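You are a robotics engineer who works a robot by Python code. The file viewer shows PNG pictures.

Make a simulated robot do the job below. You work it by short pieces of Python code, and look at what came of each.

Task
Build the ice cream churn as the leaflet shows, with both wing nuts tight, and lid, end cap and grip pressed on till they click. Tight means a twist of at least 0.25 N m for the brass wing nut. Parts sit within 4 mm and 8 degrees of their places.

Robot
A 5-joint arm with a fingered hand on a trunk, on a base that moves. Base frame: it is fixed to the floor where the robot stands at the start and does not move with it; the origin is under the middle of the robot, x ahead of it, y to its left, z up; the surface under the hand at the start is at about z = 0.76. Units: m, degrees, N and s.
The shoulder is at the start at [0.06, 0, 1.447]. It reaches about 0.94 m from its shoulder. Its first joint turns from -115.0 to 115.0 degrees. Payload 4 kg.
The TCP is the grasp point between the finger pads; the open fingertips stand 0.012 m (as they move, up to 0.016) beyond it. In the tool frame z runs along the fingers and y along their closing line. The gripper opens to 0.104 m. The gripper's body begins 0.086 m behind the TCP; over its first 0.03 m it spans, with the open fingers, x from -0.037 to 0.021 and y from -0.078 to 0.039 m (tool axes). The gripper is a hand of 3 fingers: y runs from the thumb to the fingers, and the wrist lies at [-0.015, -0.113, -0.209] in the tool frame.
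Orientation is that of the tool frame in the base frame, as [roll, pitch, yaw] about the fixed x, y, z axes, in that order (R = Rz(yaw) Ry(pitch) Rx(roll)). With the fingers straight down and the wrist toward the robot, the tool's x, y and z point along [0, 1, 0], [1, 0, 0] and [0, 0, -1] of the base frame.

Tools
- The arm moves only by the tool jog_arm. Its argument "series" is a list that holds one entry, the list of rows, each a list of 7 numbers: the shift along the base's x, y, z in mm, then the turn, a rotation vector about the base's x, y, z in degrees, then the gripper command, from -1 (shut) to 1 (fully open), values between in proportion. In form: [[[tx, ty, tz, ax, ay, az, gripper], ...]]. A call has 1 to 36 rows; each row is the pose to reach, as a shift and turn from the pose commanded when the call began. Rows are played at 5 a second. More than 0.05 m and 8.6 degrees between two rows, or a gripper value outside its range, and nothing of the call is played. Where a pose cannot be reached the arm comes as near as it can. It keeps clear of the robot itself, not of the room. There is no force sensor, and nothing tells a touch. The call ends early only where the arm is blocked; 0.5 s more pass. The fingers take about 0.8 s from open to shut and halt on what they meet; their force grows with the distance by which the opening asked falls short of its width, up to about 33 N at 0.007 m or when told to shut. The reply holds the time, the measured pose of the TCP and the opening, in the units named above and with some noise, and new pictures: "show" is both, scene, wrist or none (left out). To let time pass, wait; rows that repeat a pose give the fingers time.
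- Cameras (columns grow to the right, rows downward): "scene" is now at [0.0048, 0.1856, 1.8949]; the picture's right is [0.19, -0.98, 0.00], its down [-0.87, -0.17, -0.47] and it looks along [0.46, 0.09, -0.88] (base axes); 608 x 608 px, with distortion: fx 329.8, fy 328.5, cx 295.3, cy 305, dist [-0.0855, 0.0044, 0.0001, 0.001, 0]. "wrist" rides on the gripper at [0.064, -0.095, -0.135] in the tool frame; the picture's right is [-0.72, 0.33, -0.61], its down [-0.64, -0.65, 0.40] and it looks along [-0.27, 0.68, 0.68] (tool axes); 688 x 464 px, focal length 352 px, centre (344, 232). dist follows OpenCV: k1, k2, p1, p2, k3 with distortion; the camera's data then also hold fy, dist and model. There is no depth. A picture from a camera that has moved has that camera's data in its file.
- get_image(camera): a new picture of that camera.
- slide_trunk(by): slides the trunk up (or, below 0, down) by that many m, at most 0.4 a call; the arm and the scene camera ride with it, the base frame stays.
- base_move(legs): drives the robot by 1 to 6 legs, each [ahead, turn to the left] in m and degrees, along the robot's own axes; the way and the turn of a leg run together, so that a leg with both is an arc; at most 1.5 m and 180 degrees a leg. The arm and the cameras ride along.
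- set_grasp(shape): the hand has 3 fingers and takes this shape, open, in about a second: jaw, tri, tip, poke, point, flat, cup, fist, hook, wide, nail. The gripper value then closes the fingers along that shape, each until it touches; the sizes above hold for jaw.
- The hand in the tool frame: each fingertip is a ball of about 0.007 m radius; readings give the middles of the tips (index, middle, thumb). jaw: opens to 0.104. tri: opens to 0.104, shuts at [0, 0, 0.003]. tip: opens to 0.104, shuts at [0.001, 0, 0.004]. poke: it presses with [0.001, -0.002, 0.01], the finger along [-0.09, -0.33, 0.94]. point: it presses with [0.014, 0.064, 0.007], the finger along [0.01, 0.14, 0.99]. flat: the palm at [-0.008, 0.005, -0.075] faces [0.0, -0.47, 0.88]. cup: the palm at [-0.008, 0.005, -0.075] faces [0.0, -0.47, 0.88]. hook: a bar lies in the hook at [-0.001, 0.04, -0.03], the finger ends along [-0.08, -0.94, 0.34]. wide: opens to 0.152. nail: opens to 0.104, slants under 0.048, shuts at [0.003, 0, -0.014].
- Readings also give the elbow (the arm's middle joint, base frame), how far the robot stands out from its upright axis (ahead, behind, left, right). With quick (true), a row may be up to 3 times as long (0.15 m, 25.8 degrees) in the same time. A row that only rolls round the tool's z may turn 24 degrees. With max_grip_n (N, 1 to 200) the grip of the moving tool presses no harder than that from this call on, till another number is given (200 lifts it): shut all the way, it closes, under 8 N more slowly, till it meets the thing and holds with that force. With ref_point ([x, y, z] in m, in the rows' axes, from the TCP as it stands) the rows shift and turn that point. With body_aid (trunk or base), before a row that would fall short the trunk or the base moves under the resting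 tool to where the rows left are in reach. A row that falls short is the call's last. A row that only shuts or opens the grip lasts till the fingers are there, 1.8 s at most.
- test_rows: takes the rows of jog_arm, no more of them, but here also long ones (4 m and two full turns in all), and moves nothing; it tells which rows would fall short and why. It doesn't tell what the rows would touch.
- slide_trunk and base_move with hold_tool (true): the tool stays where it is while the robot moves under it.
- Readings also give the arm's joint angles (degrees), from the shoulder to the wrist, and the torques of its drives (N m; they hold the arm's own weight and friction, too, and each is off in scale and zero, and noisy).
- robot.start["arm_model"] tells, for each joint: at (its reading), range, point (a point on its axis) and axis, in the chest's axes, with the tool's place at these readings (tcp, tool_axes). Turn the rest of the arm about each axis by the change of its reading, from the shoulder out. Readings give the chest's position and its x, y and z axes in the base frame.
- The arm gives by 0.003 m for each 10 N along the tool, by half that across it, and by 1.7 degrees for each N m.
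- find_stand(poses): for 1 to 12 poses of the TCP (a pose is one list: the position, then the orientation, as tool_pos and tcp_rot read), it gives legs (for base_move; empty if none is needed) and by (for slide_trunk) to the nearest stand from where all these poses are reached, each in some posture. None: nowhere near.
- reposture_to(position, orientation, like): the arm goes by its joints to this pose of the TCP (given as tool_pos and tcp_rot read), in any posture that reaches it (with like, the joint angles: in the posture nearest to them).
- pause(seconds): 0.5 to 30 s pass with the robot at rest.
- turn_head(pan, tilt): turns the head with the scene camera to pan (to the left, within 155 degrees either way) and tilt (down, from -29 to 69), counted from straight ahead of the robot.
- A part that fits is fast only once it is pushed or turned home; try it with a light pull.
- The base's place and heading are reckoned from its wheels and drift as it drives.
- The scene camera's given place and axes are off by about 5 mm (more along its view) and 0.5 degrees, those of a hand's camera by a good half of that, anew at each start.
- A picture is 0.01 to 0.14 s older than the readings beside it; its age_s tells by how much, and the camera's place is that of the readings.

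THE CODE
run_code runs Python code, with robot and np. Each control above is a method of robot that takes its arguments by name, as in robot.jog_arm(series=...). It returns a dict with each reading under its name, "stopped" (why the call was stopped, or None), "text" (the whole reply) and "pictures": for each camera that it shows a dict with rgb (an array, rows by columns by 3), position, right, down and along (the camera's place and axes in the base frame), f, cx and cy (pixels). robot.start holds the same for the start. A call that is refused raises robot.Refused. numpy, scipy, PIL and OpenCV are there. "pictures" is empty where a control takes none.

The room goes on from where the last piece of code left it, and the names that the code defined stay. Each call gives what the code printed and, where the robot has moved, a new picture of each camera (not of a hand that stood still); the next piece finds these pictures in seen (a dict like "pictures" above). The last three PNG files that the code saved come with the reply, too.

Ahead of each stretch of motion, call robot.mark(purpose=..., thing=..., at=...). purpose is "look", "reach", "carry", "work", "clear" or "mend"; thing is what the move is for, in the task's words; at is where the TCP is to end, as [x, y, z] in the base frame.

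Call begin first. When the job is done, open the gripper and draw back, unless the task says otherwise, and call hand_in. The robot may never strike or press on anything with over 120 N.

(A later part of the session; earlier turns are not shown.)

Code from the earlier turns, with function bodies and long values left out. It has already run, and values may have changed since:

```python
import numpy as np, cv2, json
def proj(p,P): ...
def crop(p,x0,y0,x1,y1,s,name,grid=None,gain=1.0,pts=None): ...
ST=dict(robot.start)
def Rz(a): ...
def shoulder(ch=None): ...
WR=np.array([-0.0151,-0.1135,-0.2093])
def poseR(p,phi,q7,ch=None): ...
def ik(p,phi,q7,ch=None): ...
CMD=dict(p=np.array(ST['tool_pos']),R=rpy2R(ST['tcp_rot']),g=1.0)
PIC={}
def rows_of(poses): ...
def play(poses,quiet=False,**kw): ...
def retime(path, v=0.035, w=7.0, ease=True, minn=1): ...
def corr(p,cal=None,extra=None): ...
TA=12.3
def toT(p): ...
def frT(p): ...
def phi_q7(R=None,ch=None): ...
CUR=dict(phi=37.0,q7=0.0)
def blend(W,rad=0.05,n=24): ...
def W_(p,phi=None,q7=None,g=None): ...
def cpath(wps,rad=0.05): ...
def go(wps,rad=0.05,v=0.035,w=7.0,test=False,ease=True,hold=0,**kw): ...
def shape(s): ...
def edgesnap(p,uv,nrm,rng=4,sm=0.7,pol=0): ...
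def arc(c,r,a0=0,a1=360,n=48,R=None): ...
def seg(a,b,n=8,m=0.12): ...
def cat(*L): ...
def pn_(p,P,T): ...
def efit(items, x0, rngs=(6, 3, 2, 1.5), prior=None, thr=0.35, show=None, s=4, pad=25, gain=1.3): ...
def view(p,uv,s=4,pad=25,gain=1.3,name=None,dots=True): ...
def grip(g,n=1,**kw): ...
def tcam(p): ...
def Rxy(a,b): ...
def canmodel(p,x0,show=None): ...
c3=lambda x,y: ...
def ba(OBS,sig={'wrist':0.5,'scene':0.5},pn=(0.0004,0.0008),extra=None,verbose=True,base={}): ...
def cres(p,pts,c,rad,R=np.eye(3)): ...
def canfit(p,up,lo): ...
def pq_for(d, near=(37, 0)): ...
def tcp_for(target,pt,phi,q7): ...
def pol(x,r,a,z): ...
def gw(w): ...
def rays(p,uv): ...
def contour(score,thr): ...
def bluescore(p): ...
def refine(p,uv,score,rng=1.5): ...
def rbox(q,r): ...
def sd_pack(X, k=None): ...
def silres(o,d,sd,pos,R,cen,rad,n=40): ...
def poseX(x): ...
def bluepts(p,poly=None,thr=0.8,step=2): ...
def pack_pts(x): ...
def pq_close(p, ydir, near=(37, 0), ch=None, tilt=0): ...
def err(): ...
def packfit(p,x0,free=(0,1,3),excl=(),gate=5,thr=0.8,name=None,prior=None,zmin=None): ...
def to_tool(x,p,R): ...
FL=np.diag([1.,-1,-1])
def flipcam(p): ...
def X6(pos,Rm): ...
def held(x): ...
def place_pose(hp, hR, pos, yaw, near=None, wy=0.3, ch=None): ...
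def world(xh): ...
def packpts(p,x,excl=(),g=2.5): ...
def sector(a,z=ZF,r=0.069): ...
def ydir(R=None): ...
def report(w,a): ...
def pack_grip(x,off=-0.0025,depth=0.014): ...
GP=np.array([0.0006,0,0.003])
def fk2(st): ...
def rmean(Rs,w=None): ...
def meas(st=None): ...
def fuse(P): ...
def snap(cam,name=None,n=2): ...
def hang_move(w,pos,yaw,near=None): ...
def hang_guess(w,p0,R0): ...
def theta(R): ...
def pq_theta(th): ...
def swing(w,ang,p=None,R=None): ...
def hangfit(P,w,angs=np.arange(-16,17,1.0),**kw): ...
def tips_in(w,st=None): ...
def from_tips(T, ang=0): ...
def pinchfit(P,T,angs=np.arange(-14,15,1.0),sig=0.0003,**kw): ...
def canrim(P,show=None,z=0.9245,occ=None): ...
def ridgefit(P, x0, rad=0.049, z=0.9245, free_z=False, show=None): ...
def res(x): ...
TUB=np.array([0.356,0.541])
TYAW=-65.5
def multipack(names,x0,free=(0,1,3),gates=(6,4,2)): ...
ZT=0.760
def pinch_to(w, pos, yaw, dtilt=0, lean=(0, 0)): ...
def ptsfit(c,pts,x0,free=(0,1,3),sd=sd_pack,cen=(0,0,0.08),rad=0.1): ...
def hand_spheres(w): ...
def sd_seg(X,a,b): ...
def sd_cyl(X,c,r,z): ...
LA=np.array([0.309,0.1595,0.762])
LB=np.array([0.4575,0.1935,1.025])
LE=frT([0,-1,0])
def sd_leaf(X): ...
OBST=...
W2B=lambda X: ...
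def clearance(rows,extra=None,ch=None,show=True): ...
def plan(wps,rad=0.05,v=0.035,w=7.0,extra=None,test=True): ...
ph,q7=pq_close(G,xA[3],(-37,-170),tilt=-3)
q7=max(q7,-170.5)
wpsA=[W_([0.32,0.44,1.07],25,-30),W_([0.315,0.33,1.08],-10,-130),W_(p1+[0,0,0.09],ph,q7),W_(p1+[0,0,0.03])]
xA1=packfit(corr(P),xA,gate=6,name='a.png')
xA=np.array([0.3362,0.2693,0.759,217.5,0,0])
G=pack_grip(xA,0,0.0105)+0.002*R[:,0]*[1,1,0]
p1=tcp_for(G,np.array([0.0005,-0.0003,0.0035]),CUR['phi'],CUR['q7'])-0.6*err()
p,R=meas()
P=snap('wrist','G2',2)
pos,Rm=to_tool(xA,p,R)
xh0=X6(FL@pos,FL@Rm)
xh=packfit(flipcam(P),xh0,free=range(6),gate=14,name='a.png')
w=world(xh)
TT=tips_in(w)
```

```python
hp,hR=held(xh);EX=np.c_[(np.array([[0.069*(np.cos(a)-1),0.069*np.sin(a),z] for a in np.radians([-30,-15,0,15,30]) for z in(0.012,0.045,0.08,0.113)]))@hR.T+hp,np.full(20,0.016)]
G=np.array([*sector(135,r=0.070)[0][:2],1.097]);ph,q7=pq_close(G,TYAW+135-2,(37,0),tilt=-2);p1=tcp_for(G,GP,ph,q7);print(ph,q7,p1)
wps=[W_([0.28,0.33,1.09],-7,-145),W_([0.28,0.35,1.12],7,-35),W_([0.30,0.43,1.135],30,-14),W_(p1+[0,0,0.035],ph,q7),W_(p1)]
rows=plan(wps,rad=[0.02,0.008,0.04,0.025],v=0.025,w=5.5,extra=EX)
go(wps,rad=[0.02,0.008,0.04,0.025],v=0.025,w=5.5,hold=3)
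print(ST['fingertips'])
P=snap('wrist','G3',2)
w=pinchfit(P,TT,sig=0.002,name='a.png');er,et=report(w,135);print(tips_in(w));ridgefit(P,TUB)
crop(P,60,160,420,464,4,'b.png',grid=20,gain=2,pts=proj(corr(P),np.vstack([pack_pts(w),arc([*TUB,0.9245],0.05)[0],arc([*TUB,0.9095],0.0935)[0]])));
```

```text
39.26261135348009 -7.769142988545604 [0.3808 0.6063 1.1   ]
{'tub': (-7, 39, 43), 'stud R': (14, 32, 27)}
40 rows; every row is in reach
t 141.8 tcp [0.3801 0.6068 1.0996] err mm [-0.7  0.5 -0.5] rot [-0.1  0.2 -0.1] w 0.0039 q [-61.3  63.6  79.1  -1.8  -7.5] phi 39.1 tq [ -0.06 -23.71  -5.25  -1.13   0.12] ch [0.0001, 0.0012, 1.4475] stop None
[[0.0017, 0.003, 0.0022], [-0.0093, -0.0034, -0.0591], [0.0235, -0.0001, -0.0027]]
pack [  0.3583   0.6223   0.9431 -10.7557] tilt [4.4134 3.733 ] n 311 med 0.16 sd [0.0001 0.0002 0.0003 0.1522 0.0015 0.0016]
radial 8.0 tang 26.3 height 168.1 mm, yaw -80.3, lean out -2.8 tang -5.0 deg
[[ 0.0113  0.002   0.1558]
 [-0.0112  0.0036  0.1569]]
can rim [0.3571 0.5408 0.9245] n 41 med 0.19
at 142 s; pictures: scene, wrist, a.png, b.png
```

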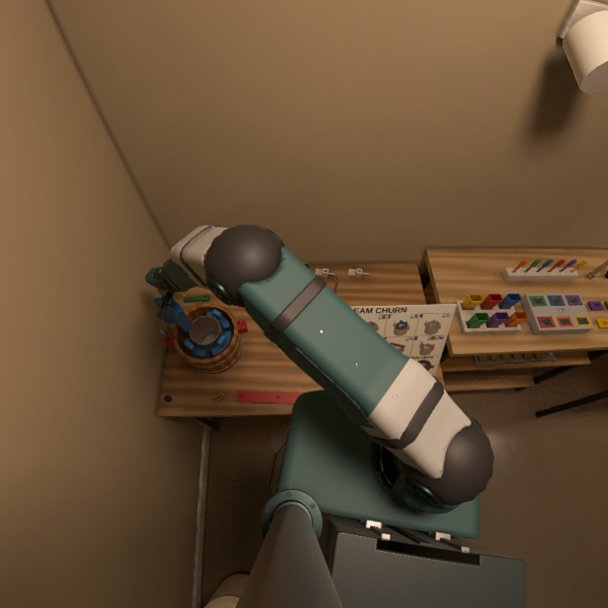

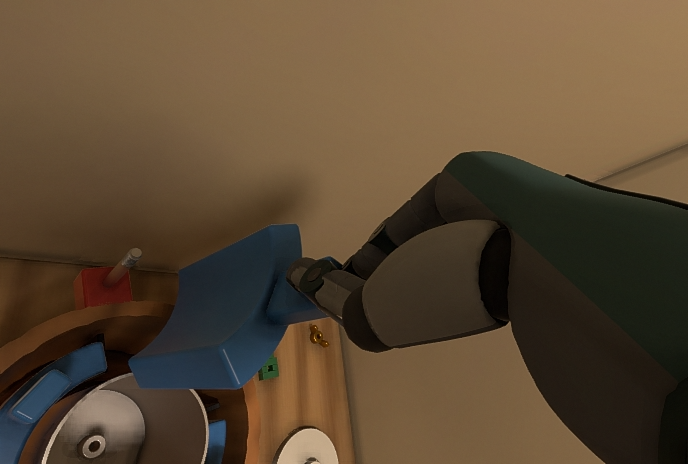

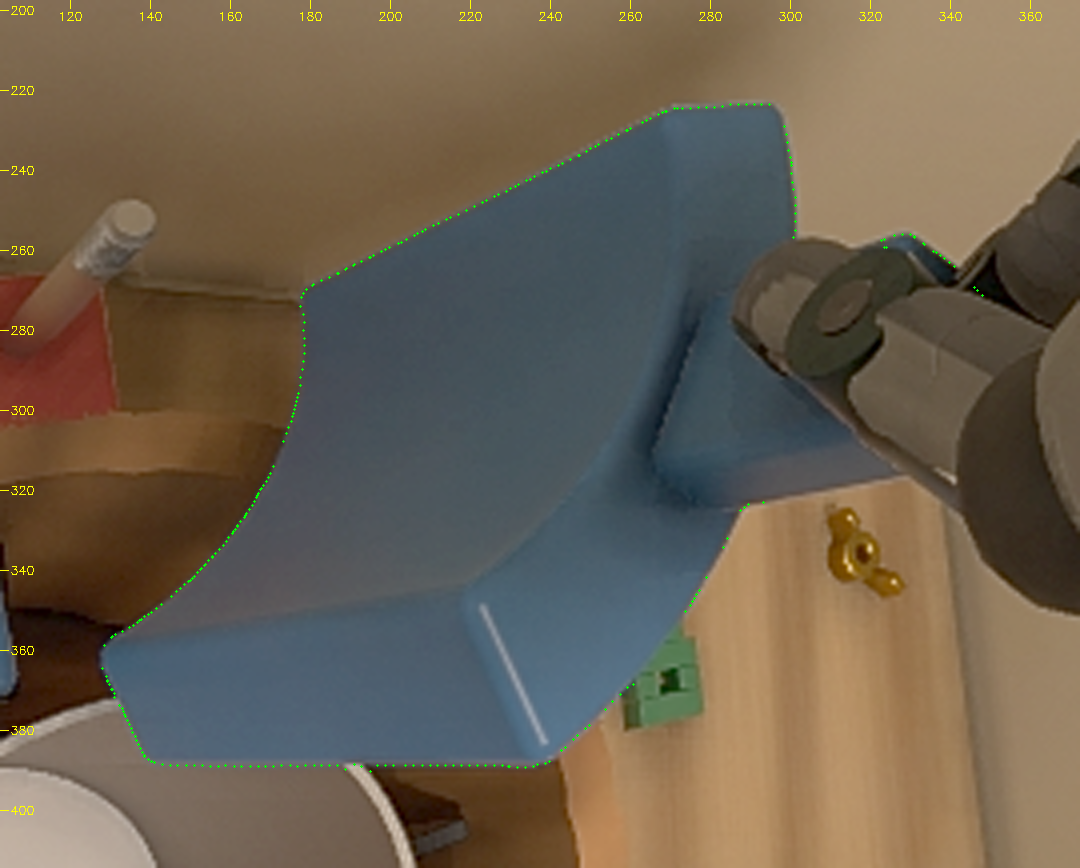

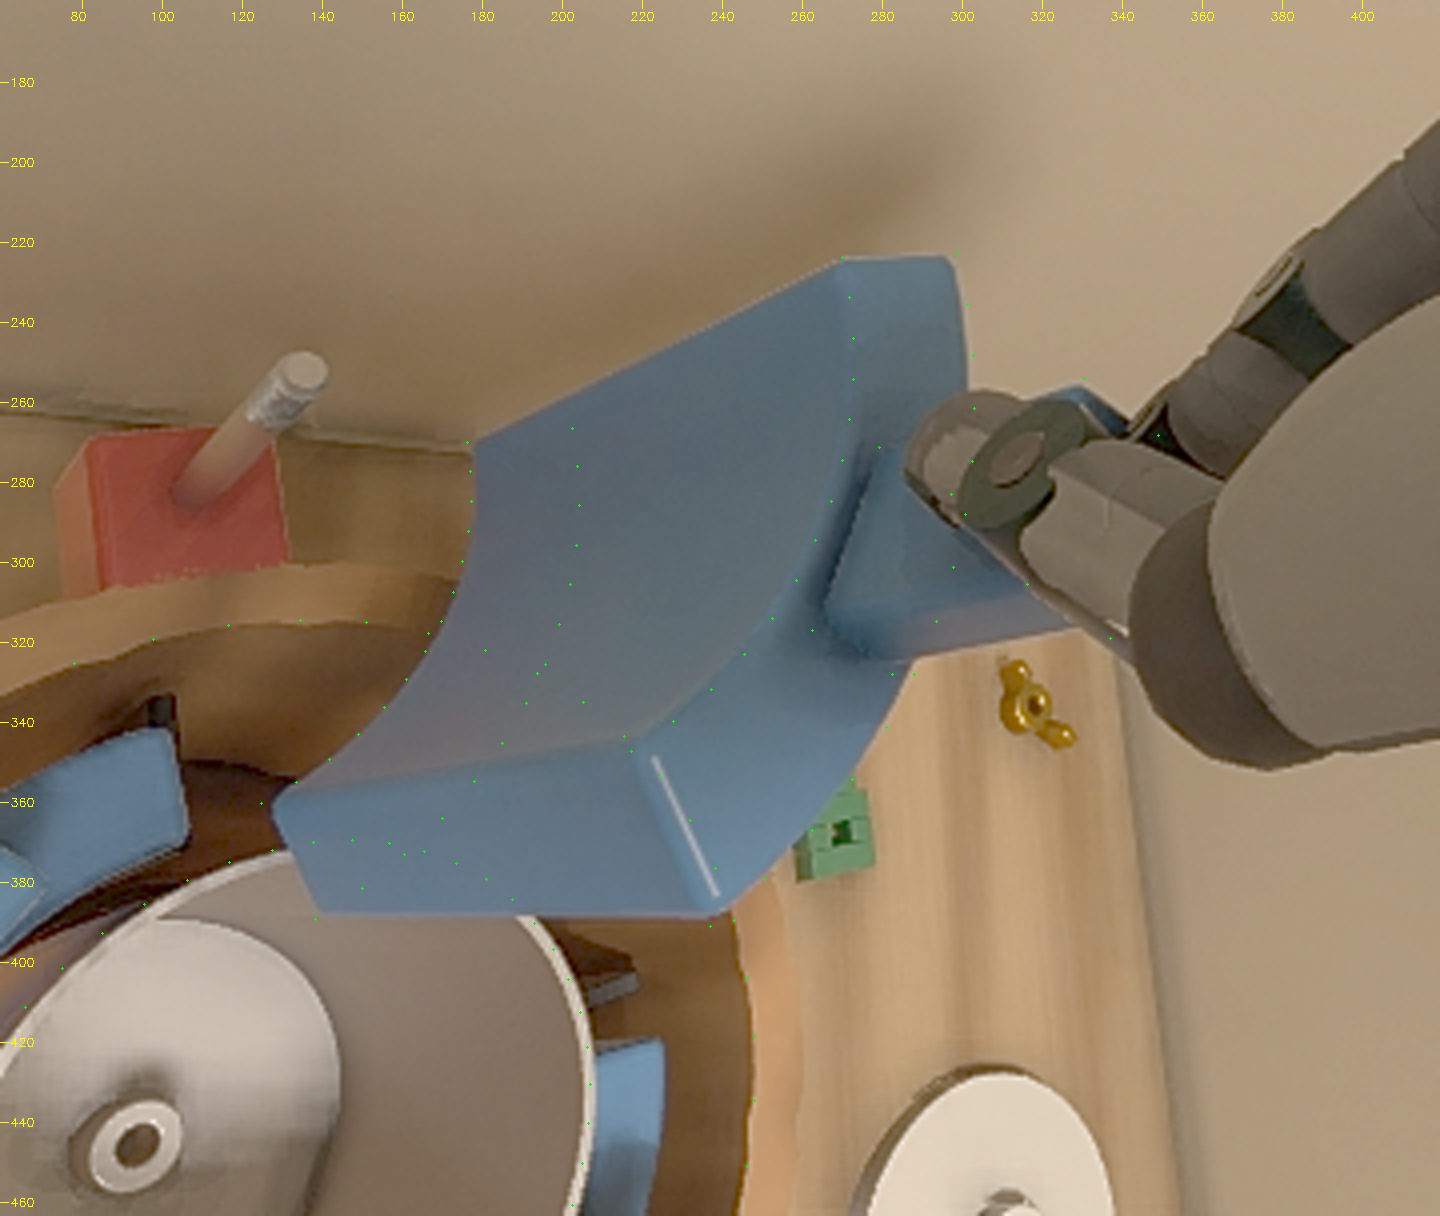

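```python
p,R=meas();pos,Rm=poseX(w);hp,hR=R.T@(pos-p),R.T@Rm;print(hp)
EX=np.c_[(np.array([[0.069*(np.cos(a)-1),0.069*np.sin(a),z] for a in np.radians([-30,-15,0,15,30]) for z in(0.016,0.045,0.08,0.113)]))@hR.T+hp,np.full(20,0.016)]
low=(pack_pts(w)[:,2].min()-p[2]);print(low)
p1=np.array([0.533,0.412,ZT+0.0025-low])
wps=[CMD['p']+[0.005,-0.005,0.025],np.array([0.47,0.57,1.125]),np.array([0.533,0.412,1.11]),p1+[0,0,0.03],p1]
OBST['lid']=lambda X:sd_cyl(X,np.array([0.625,0.514]),0.054,0.787);OBST['P1']=lambda X:sd_seg(X,[0.40,0.328,0.775],[0.487,0.323,0.775])-0.02
rows=plan(wps,rad=[0.015,0.05,0.04,0.01],v=0.018,w=3,extra=EX)
```

```text
[0.0391 0.001  0.1538]
-0.15910351092201824
{'table': (3, 26, 27), 'tub': (9, 0, 27), 'stud R': (52, 12, 27), 'stud L': (33, 0, 43), 'lid': (36, 26, 43), 'P1': (50, 26, 27)}
27 rows; every row is in reach
at 142 s; pictures: scene, wrist
```

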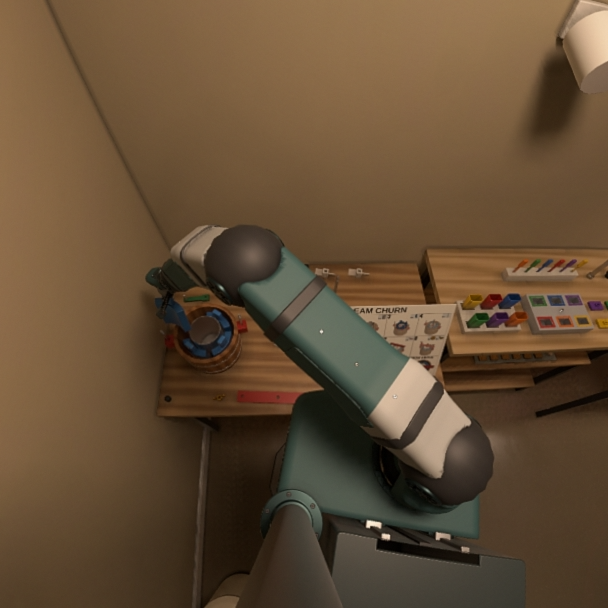

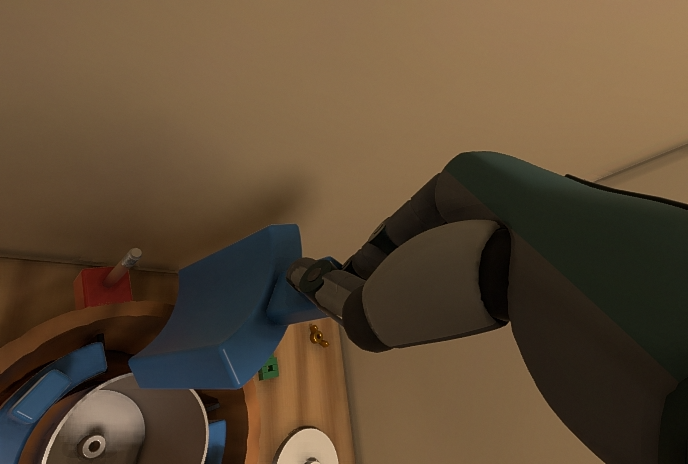

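```python
robot.mark(purpose='mend',thing='ice pack',at=p1.tolist())
go(wps,rad=[0.015,0.05,0.04,0.01],v=0.018,w=3,hold=1);print(ST['fingertips'])
TT=tips_in(w,PIC['G3']['st'])
P=snap('wrist','G4',2)
w=pinchfit(P,TT,sig=0.002,name='a.png');print(tips_in(w),pack_pts(w)[:,2].min())
```

```text
t 147.6 tcp [0.5323 0.4132 0.9207] err mm [-0.7  1.2 -0.9] rot [-0.1  0.1  0. ] w 0.0035 q [-40.1  84.6  73.9 -17.7  -7.8] phi 39.2 tq [  0.65 -22.52  -3.32  -1.12   0.04] ch [0.0002, 0.001, 1.4476] stop None
[[0.002, 0.0015, 0.0021], [-0.0093, -0.0034, -0.0591], [0.0232, 0.0013, -0.0033]]
pack [  0.5181   0.4355   0.7637 -33.1189] tilt [5.1071 2.0143] n 314 med 0.15 sd [0.0002 0.0002 0.0003 0.1701 0.002  0.002 ]
[[ 0.0104 -0.0004  0.1564]
 [-0.0111  0.0034  0.1581]] 0.7613949053975797
at 148 s; pictures: scene, wrist, a.png
```

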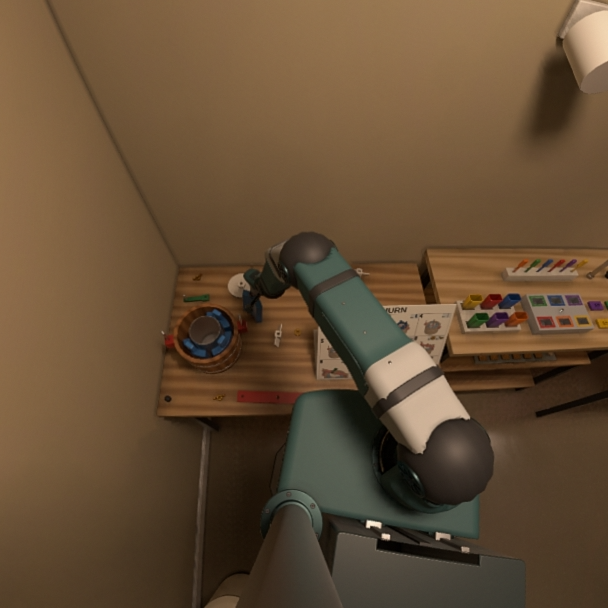

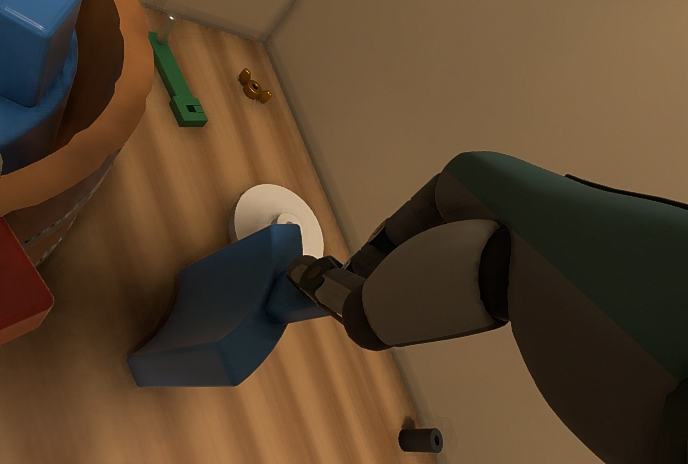

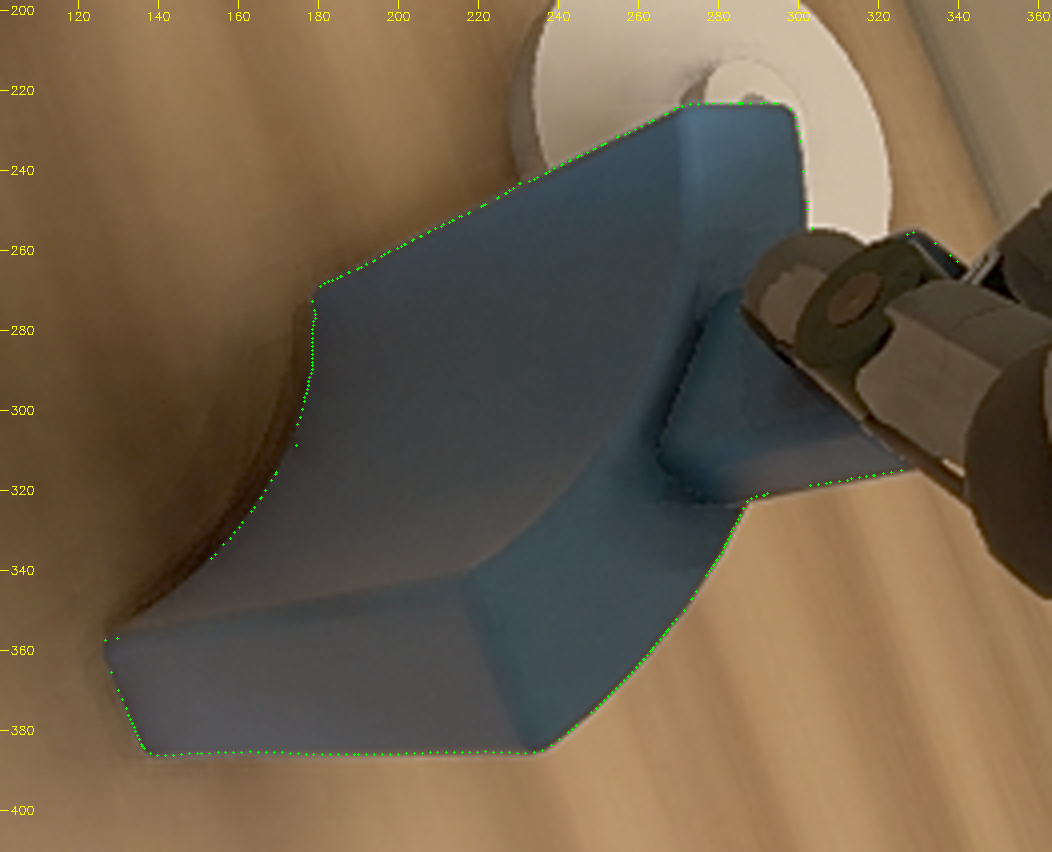

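```python
play([(CMD['p'].copy(),CMD['R'],gw(x)) for x in(0.004,0.005,0.006,0.0065,0.0065,0.0065,0.0065)],max_grip_n=8);print(ST['fingertips'])
P=snap('wrist','G5',2)
w=pinchfit(P,TT,sig=0.003,name='a.png');print(tips_in(w),pack_pts(w)[:,2].min(),ydir())
```

```text
t 149.5 tcp [0.5323 0.4128 0.9208] err mm [-0.7  0.8 -0.8] rot [0.  0.  0.1] w 0.0054 q [-40.2  84.5  74.  -17.8  -7.7] phi 39.3 tq [  0.6  -20.76  -2.81  -0.71  -0.02] ch [-0.0, 0.0009, 1.4476] stop None
[[0.0007, 0.0129, 0.0046], [-0.0088, -0.0038, -0.0462], [-0.001, -0.0144, 0.0038]]
pack [ 0.4878  0.4029  0.7625 55.8674] tilt [-3.4948 17.3174] n 131 med 0.27 sd [0.0022 0.0005 0.0013 1.5333 0.0033 0.0134]
[[ 0.0108  0.0015  0.1639]
 [-0.0157  0.0037  0.1573]] 0.7533547692244824 46.309812321276524
at 150 s; pictures: scene, wrist, a.png
```

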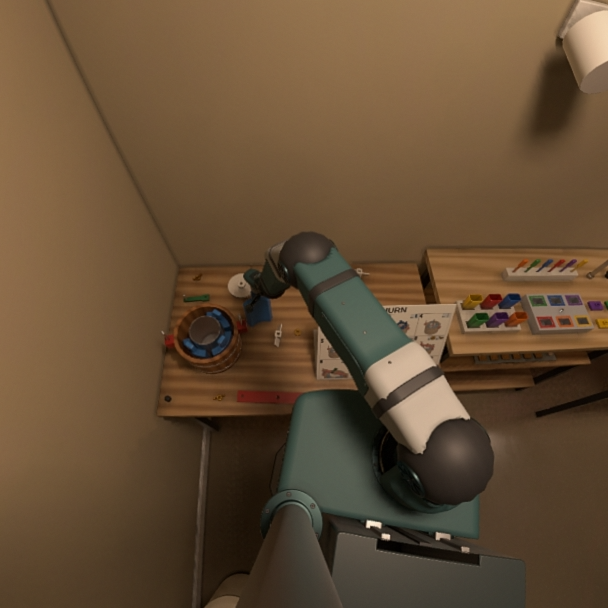

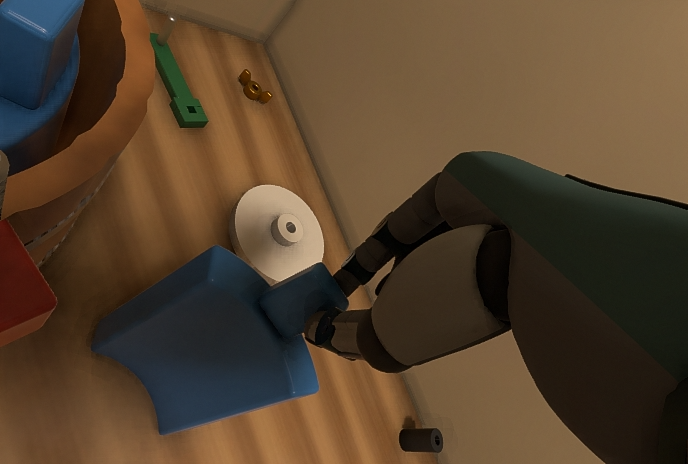

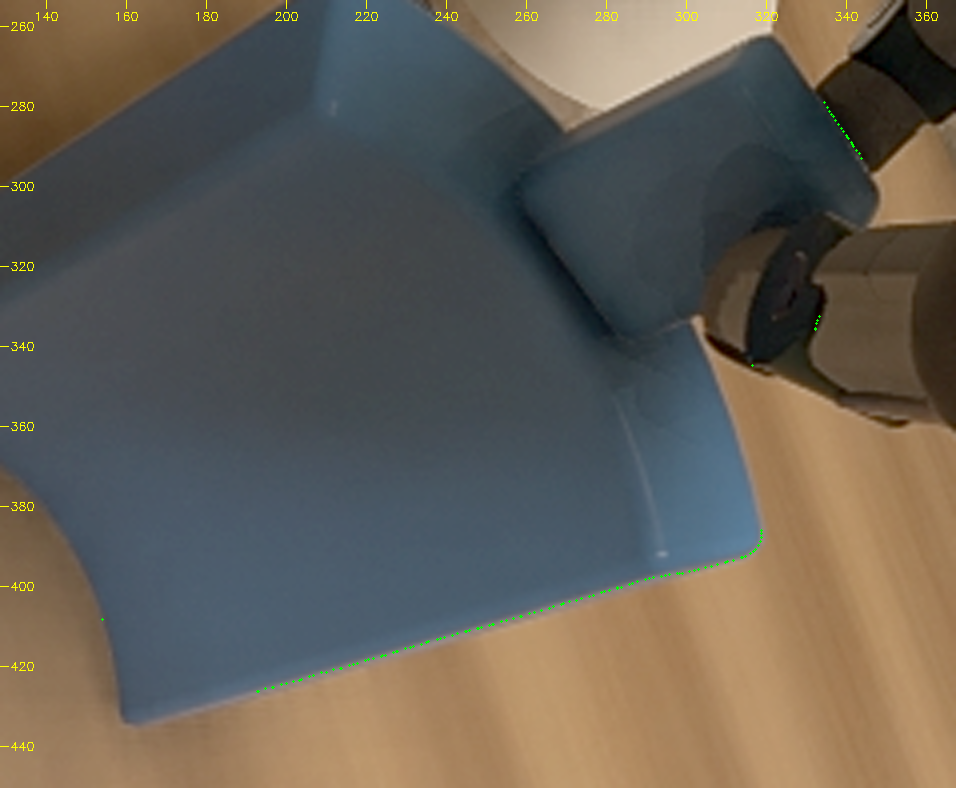

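```python
c=corr(PIC['G5']);uv=bluepts(c,[(85,355),(95,320),(210,240),(235,248),(268,280),(320,256),(352,300),(345,308),(300,335),(325,385),(318,398),(160,440),(135,385)],0.8,2)
w=ptsfit(c,uv[::4],[0.49,0.41,0.765,40,-0.1,0.25],free=range(6));w=packfit(c,w,free=range(6),gate=4,name='a.png')
pos,Rm=poseX(w);print('lean out/tang',np.degrees(Rz(w[3]).T@Rm[:,2])[:2],'low',pack_pts(w)[:,2].min(),tips_in(w))
```

```text
[-0.   0.2  0.3  0.3  0.2  0.2  0.1  0.1  0.1  0.1  0.1  0.1  0.1  0.1  0.1  0.  -0.1  0.   0.  -0.1 -0.  -0.  -7.2  0.  -7.3  0.  -3.7 -7.5  0.   0.  -0.1
 -0.3 -0.1 -0.1  0.2  0.3  0.3  0.3  0.3  0.4  0.4  0.5  0.3  0.8  0.9 -0.  -0.1  0.1 -0.1 -0.2 -0.1 -0.1 -0.4 -0.1 -0.2  0.1  1.1  0.2  0.3  0.2  0.   0.2
 -0.2 -0.8 -0.1  0.1 -1.7 -4.1 -1.1 -4.1 -0.8  0.1 -1.4  0.1 -4.  -3.8 -3.8 -0.8 -0.2 -0.2 -0.1 -0.  -0.  -0.   0.  -6.5 -0.  -7.  -4.  -0.  -0.1 -4.5  0.4
  0.2  0.2  0.3  0.3  0.4  0.4  0.3  0.2  0.6  1.2  1.   0.4 -0.1 -0.1 -0.1 -0.1 -0.1 -0.2 -0.2 -0.3 -0.2 -0.3 -0.1 -0.3 -0.2 -0.5 -0.4 -0.2  0.2  0.3]
pack [ 0.496   0.4079  0.7608 31.907 ] tilt [-4.2352 11.2934] n 447 med 0.18 sd [0.0002 0.0001 0.0002 0.1514 0.0014 0.0025]
lean out/tang [11.7383 -2.3563] low 0.7581950138490473 [[ 0.013  -0.0048  0.1623]
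 [-0.0125 -0.0133  0.1573]]
at 150 s; pictures: a.png
```

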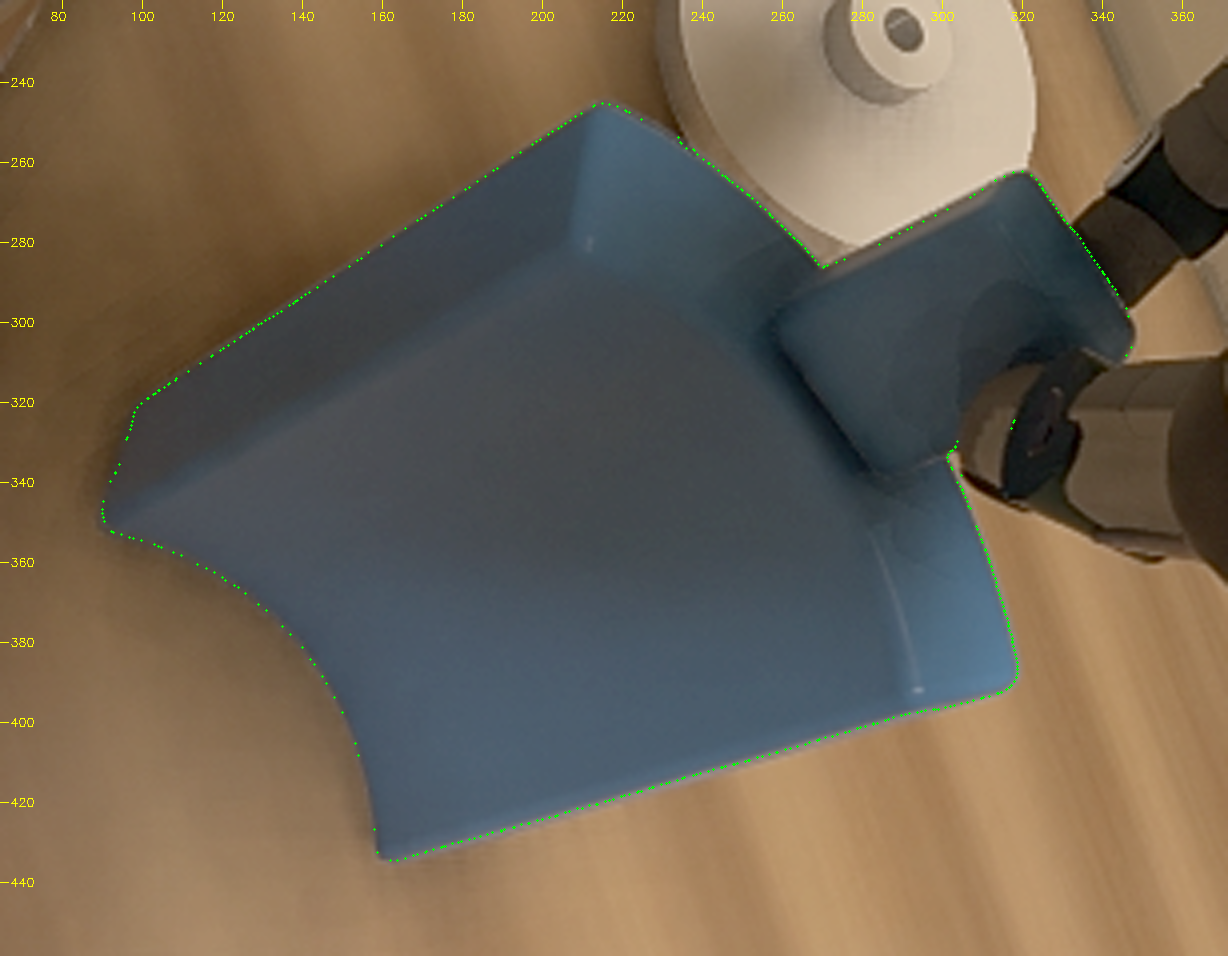

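```python
pts=pack_pts(w);piv=pts[pts[:,2].argmin()];pos,Rm=poseX(w);Q=Rxy(w[4],w[5]).T
p,R=meas();mid=p+R@np.mean(np.array(ST['fingertips'])[[0,2]],0);new=piv+Q@(mid-piv);print(new-mid)
xA=X6(piv+Q@(pos-piv),Q@Rm);print(xA)
d=(new-mid)*[1,1,0]
go([CMD['p']+0.7*d,W_(CMD['p']+0.97*d,g=gw(0.012))],rad=0.003,v=0.005,ease=False,quiet=True)
play([(CMD['p'].copy(),CMD['R'],gw(x)) for x in(0.022,0.032,0.04,0.04,0.04)]);print(ST['fingertips'])
P=snap('wrist','G6',2)
xA[2]=0.759;xA=packfit(corr(P),xA[:4],gate=12,name='a.png');x6=packfit(corr(P),xA,free=range(6),gate=3);print(tips_in(xA))
```

```text
[-0.0315 -0.0118  0.0014]
[ 0.4957  0.4078  0.7582 31.907  -0.     -0.    ]
t 153.6 tcp [0.5012 0.4015 0.9214] err mm [-1.3  0.9 -0.2] rot [ 0.2 -0.1  0. ] w 0.0381 q [-41.2  82.1  81.9 -23.4  -7.6] phi 39.4 tq [ -0.01 -20.09  -2.45  -0.78   0.03] ch [-0.0, 0.0008, 1.4475] stop None
[[0.0004, 0.0271, 0.0032], [-0.0088, -0.0038, -0.0462], [0.0005, -0.0282, 0.0031]]
pack [ 0.4966  0.4075  0.759  39.7646] tilt [0. 0.] n 315 med 0.23 sd [0.0001 0.0001 0.1814]
pack [ 0.4971  0.4078  0.7583 39.3842] tilt [ 0.1877 -0.3033] n 336 med 0.26 sd [0.     0.0001 0.0003 0.2063 0.0012 0.0017]
[[ 0.0266 -0.0038  0.1602]
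 [-0.0282 -0.0109  0.1582]]
at 154 s; pictures: scene, wrist, a.png
```

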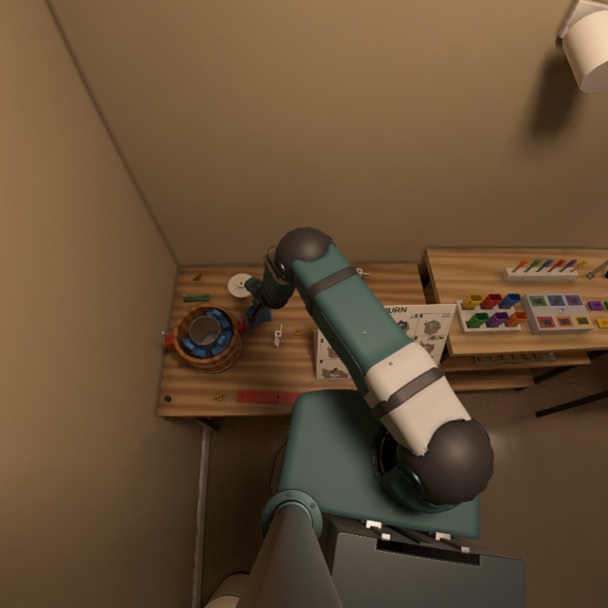

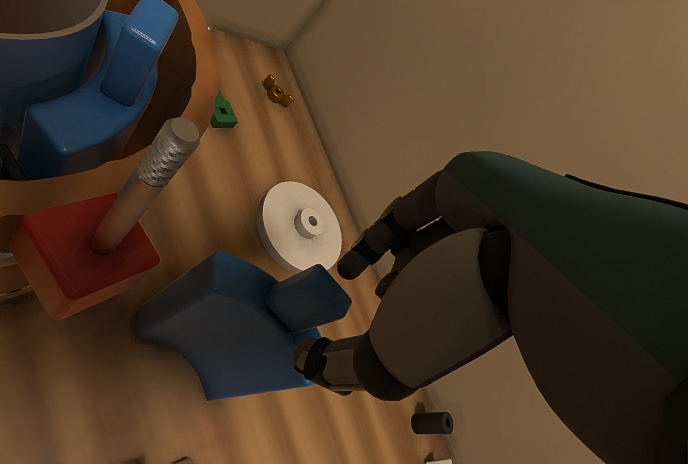

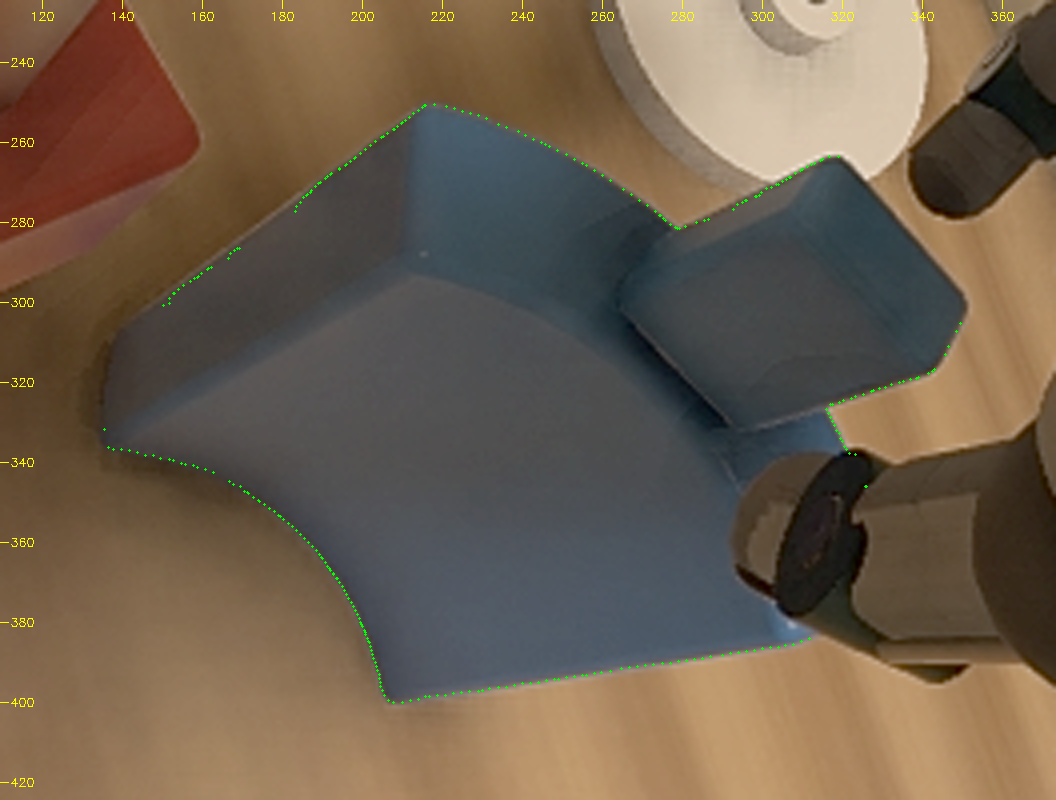

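```python
xA=np.array([0.4968,0.4076,0.7588,39.6,0,0])
G=pack_grip(xA,0,0.0105)+Rz(39.6)@[0,0.0015,0];ph,q7=pq_close(G,39.6,(39,0),tilt=-3);p1=tcp_for(G,np.array([0.0005,-0.0003,0.0035]),ph,q7)-0.5*err()
robot.mark(purpose='reach',thing='ice pack',at=p1.tolist())
go([W_(p1,ph,q7,gw(0.034))],v=0.005,w=3,hold=1)
grip(-1,max_grip_n=8);TT=tips_in(xA);print(ST['fingertips'],TT)
robot.mark(purpose='carry',thing='ice pack',at=[0.380,0.606,0.935])
p1,ph,q7=pinch_to(xA,*sector(135,0.945,0.070))
hp,hR=to_tool(xA,*meas());EX=np.c_[(np.array([[0.069*(np.cos(a)-1),0.069*np.sin(a),z] for a in np.radians([-30,-15,0,15,30]) for z in(0.016,0.045,0.08,0.113)]))@hR.T+hp,np.full(20,0.016)]
wps=[CMD['p']+[0.003,0,0.205],W_([0.46,0.56,1.125],ph,q7),W_(p1+[0,0,0.02]),W_(p1)]
plan(wps,rad=[0.03,0.05,0.01],v=0.025,w=4,extra=EX,test=False)
go(wps,rad=[0.03,0.05,0.01],v=0.025,w=4,hold=3);print(ST['fingertips'])
P=snap('wrist','G7',2)
w=pinchfit(P,TT,sig=0.002,name='a.png');er,et=report(w,135);TT=tips_in(w);print(TT);ridgefit(P,TUB)
```

```text
t 155.2 tcp [0.4968 0.4083 0.9178] err mm [-0.2  0.4 -0.1] rot [-0.   0.   0.1] w 0.0364 q [-41.5  82.9  81.7 -24.6   2.4] phi 40.0 tq [  0.54 -20.03  -2.2   -0.83  -0.01] ch [-0.0, 0.0008, 1.4475] stop None
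t 157.3 tcp [0.4969 0.4084 0.9173] err mm [-0.1  0.5 -0.6] rot [-0.   0.   0.1] w 0.013 q [-41.5  83.   81.6 -24.6   2.4] phi 40.0 tq [  0.24 -20.27  -2.26  -0.83   0.  ] ch [-0.0, 0.0008, 1.4475] stop None
[[0.0009, 0.0102, 0.0029], [-0.0089, -0.0026, -0.0517], [-0.0004, -0.0136, 0.0021]] [[ 0.0109  0.0016  0.1562]
 [-0.0129  0.0003  0.1557]]
turn 29.9 phi 40.4 q7 -10.0
{'table': (9, 0, 43), 'tub': (2, 19, 43), 'stud R': (24, 0, 46), 'stud L': (51, 19, 44), 'P1': (22, 0, 27)}
t 162.3 tcp [0.3791 0.6076 1.1037] err mm [-0.7  0.2  0.1] rot [-0. -0.  0.] w 0.0133 q [-61.5  62.8  80.5  -3.8 -10. ] phi 40.5 tq [  0.38 -22.94  -5.51  -1.11   0.  ] ch [0.0002, 0.0012, 1.4475] stop None
[[0.0009, 0.0102, 0.0029], [-0.0083, -0.0027, -0.0583], [0.0014, -0.0143, 0.0022]]
pack [ 0.3862  0.6064  0.9463 69.0745] tilt [ 0.685  -2.6488] n 336 med 0.33 sd [0.     0.0002 0.0003 0.1704 0.0016 0.0019]
radial 2.8 tang -5.3 height 171.3 mm, yaw -0.4, lean out -1.6 tang 2.2 deg
[[ 0.0133  0.0017  0.1549]
 [-0.0113  0.0021  0.1549]]
can rim [0.3578 0.5411 0.9245] n 58 med 0.13
at 162 s; pictures: scene, wrist, a.png
```

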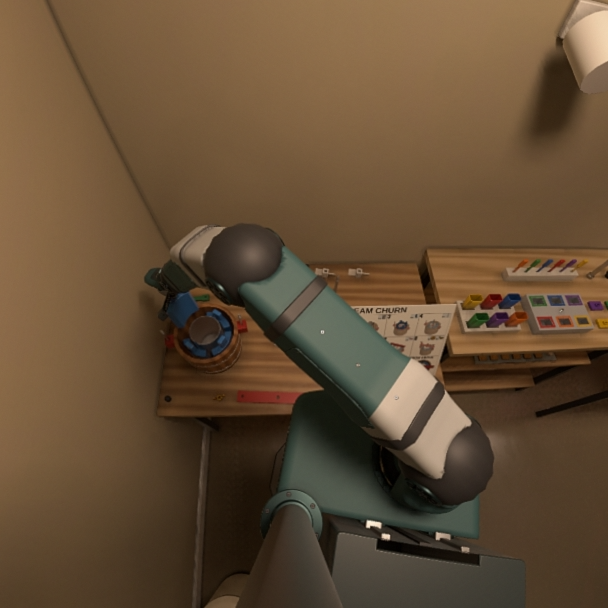

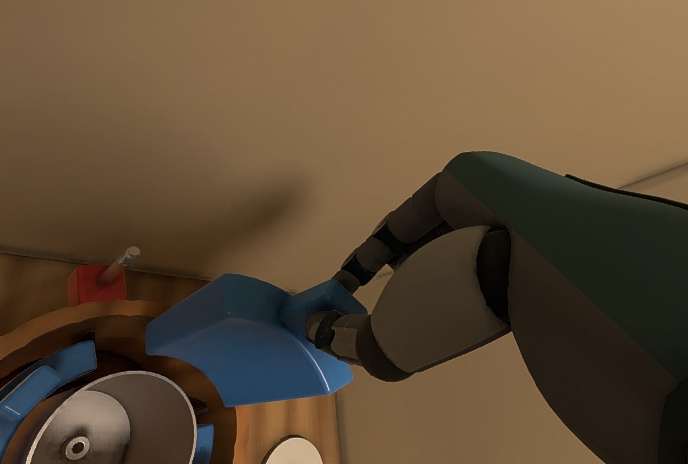

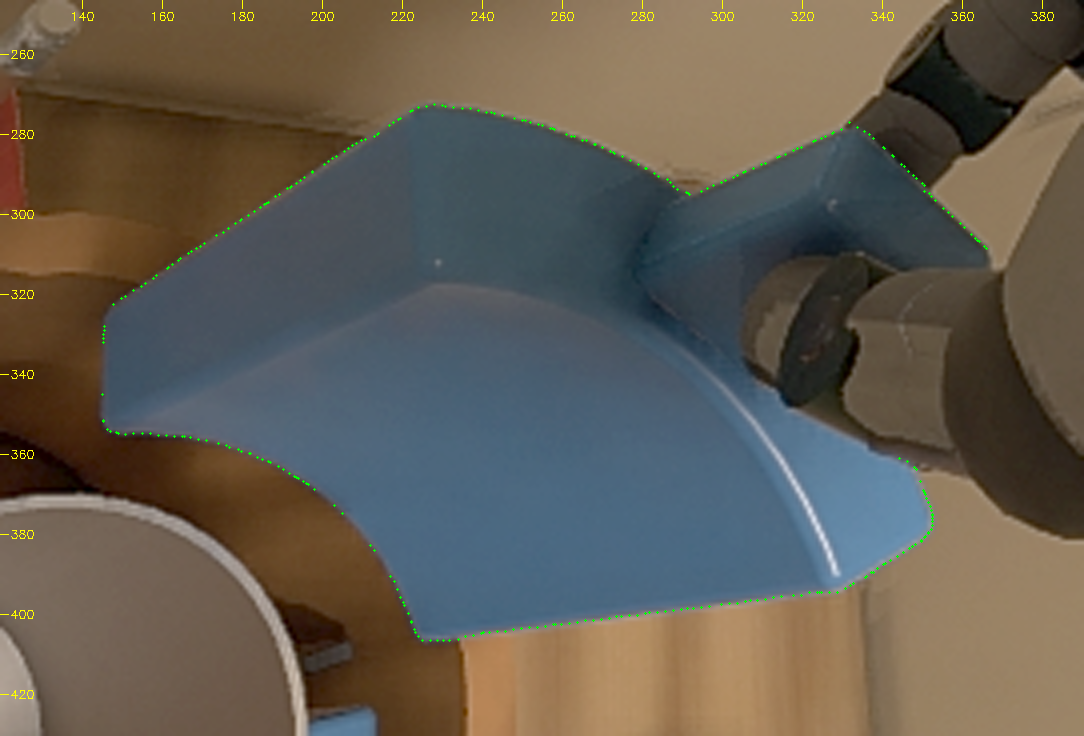

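```python
G=CMD['p']+CMD['R']@GP+0.0048*et+0.0042*er;ph,q7=pq_close(G,ydir(CMD['R'])+0.4,(CUR['phi'],CUR['q7']),tilt=-0.9);p1=tcp_for(G,GP,ph,q7)
go([W_(p1+[0,0,-0.012],ph,q7),np.array([p1[0],p1[1],0.945])],rad=0.006,v=0.014,hold=2)
P=snap('wrist','G8',3)
w=pinchfit(P,TT,sig=0.001,angs=np.arange(-5,6,1.),name='a.png');report(w,135);print(tips_in(w));ridgefit(P,TUB)
crop(P,160,230,380,430,6,'b.png',grid=10,gain=2,pts=proj(corr(P),pack_pts(w)));
```

```text
t 165.3 tcp [0.3764 0.6143 0.9441] err mm [-0.4  1.1 -0.9] rot [ 0.1 -0.1 -0. ] w 0.0133 q [-62.   88.   57.4  -3.8  -9.9] phi 38.4 tq [  0.57 -24.02  -4.99  -1.11   0.02] ch [0.0001, 0.0011, 1.4475] stop None
pack [ 0.3827  0.6134  0.7855 68.4397] tilt [ 0.7362 -2.3668] n 160 med 0.24 sd [0.0006 0.0004 0.0004 0.3173 0.0031 0.0031]
radial 8.1 tang 0.4 height 10.5 mm, yaw -1.1, lean out -1.5 tang 2.0 deg
[[ 0.013   0.0017  0.1556]
 [-0.0115  0.0017  0.1565]]
can rim [0.3577 0.541  0.9245] n 31 med 0.21
at 165 s; pictures: scene, wrist, a.png, b.png
```

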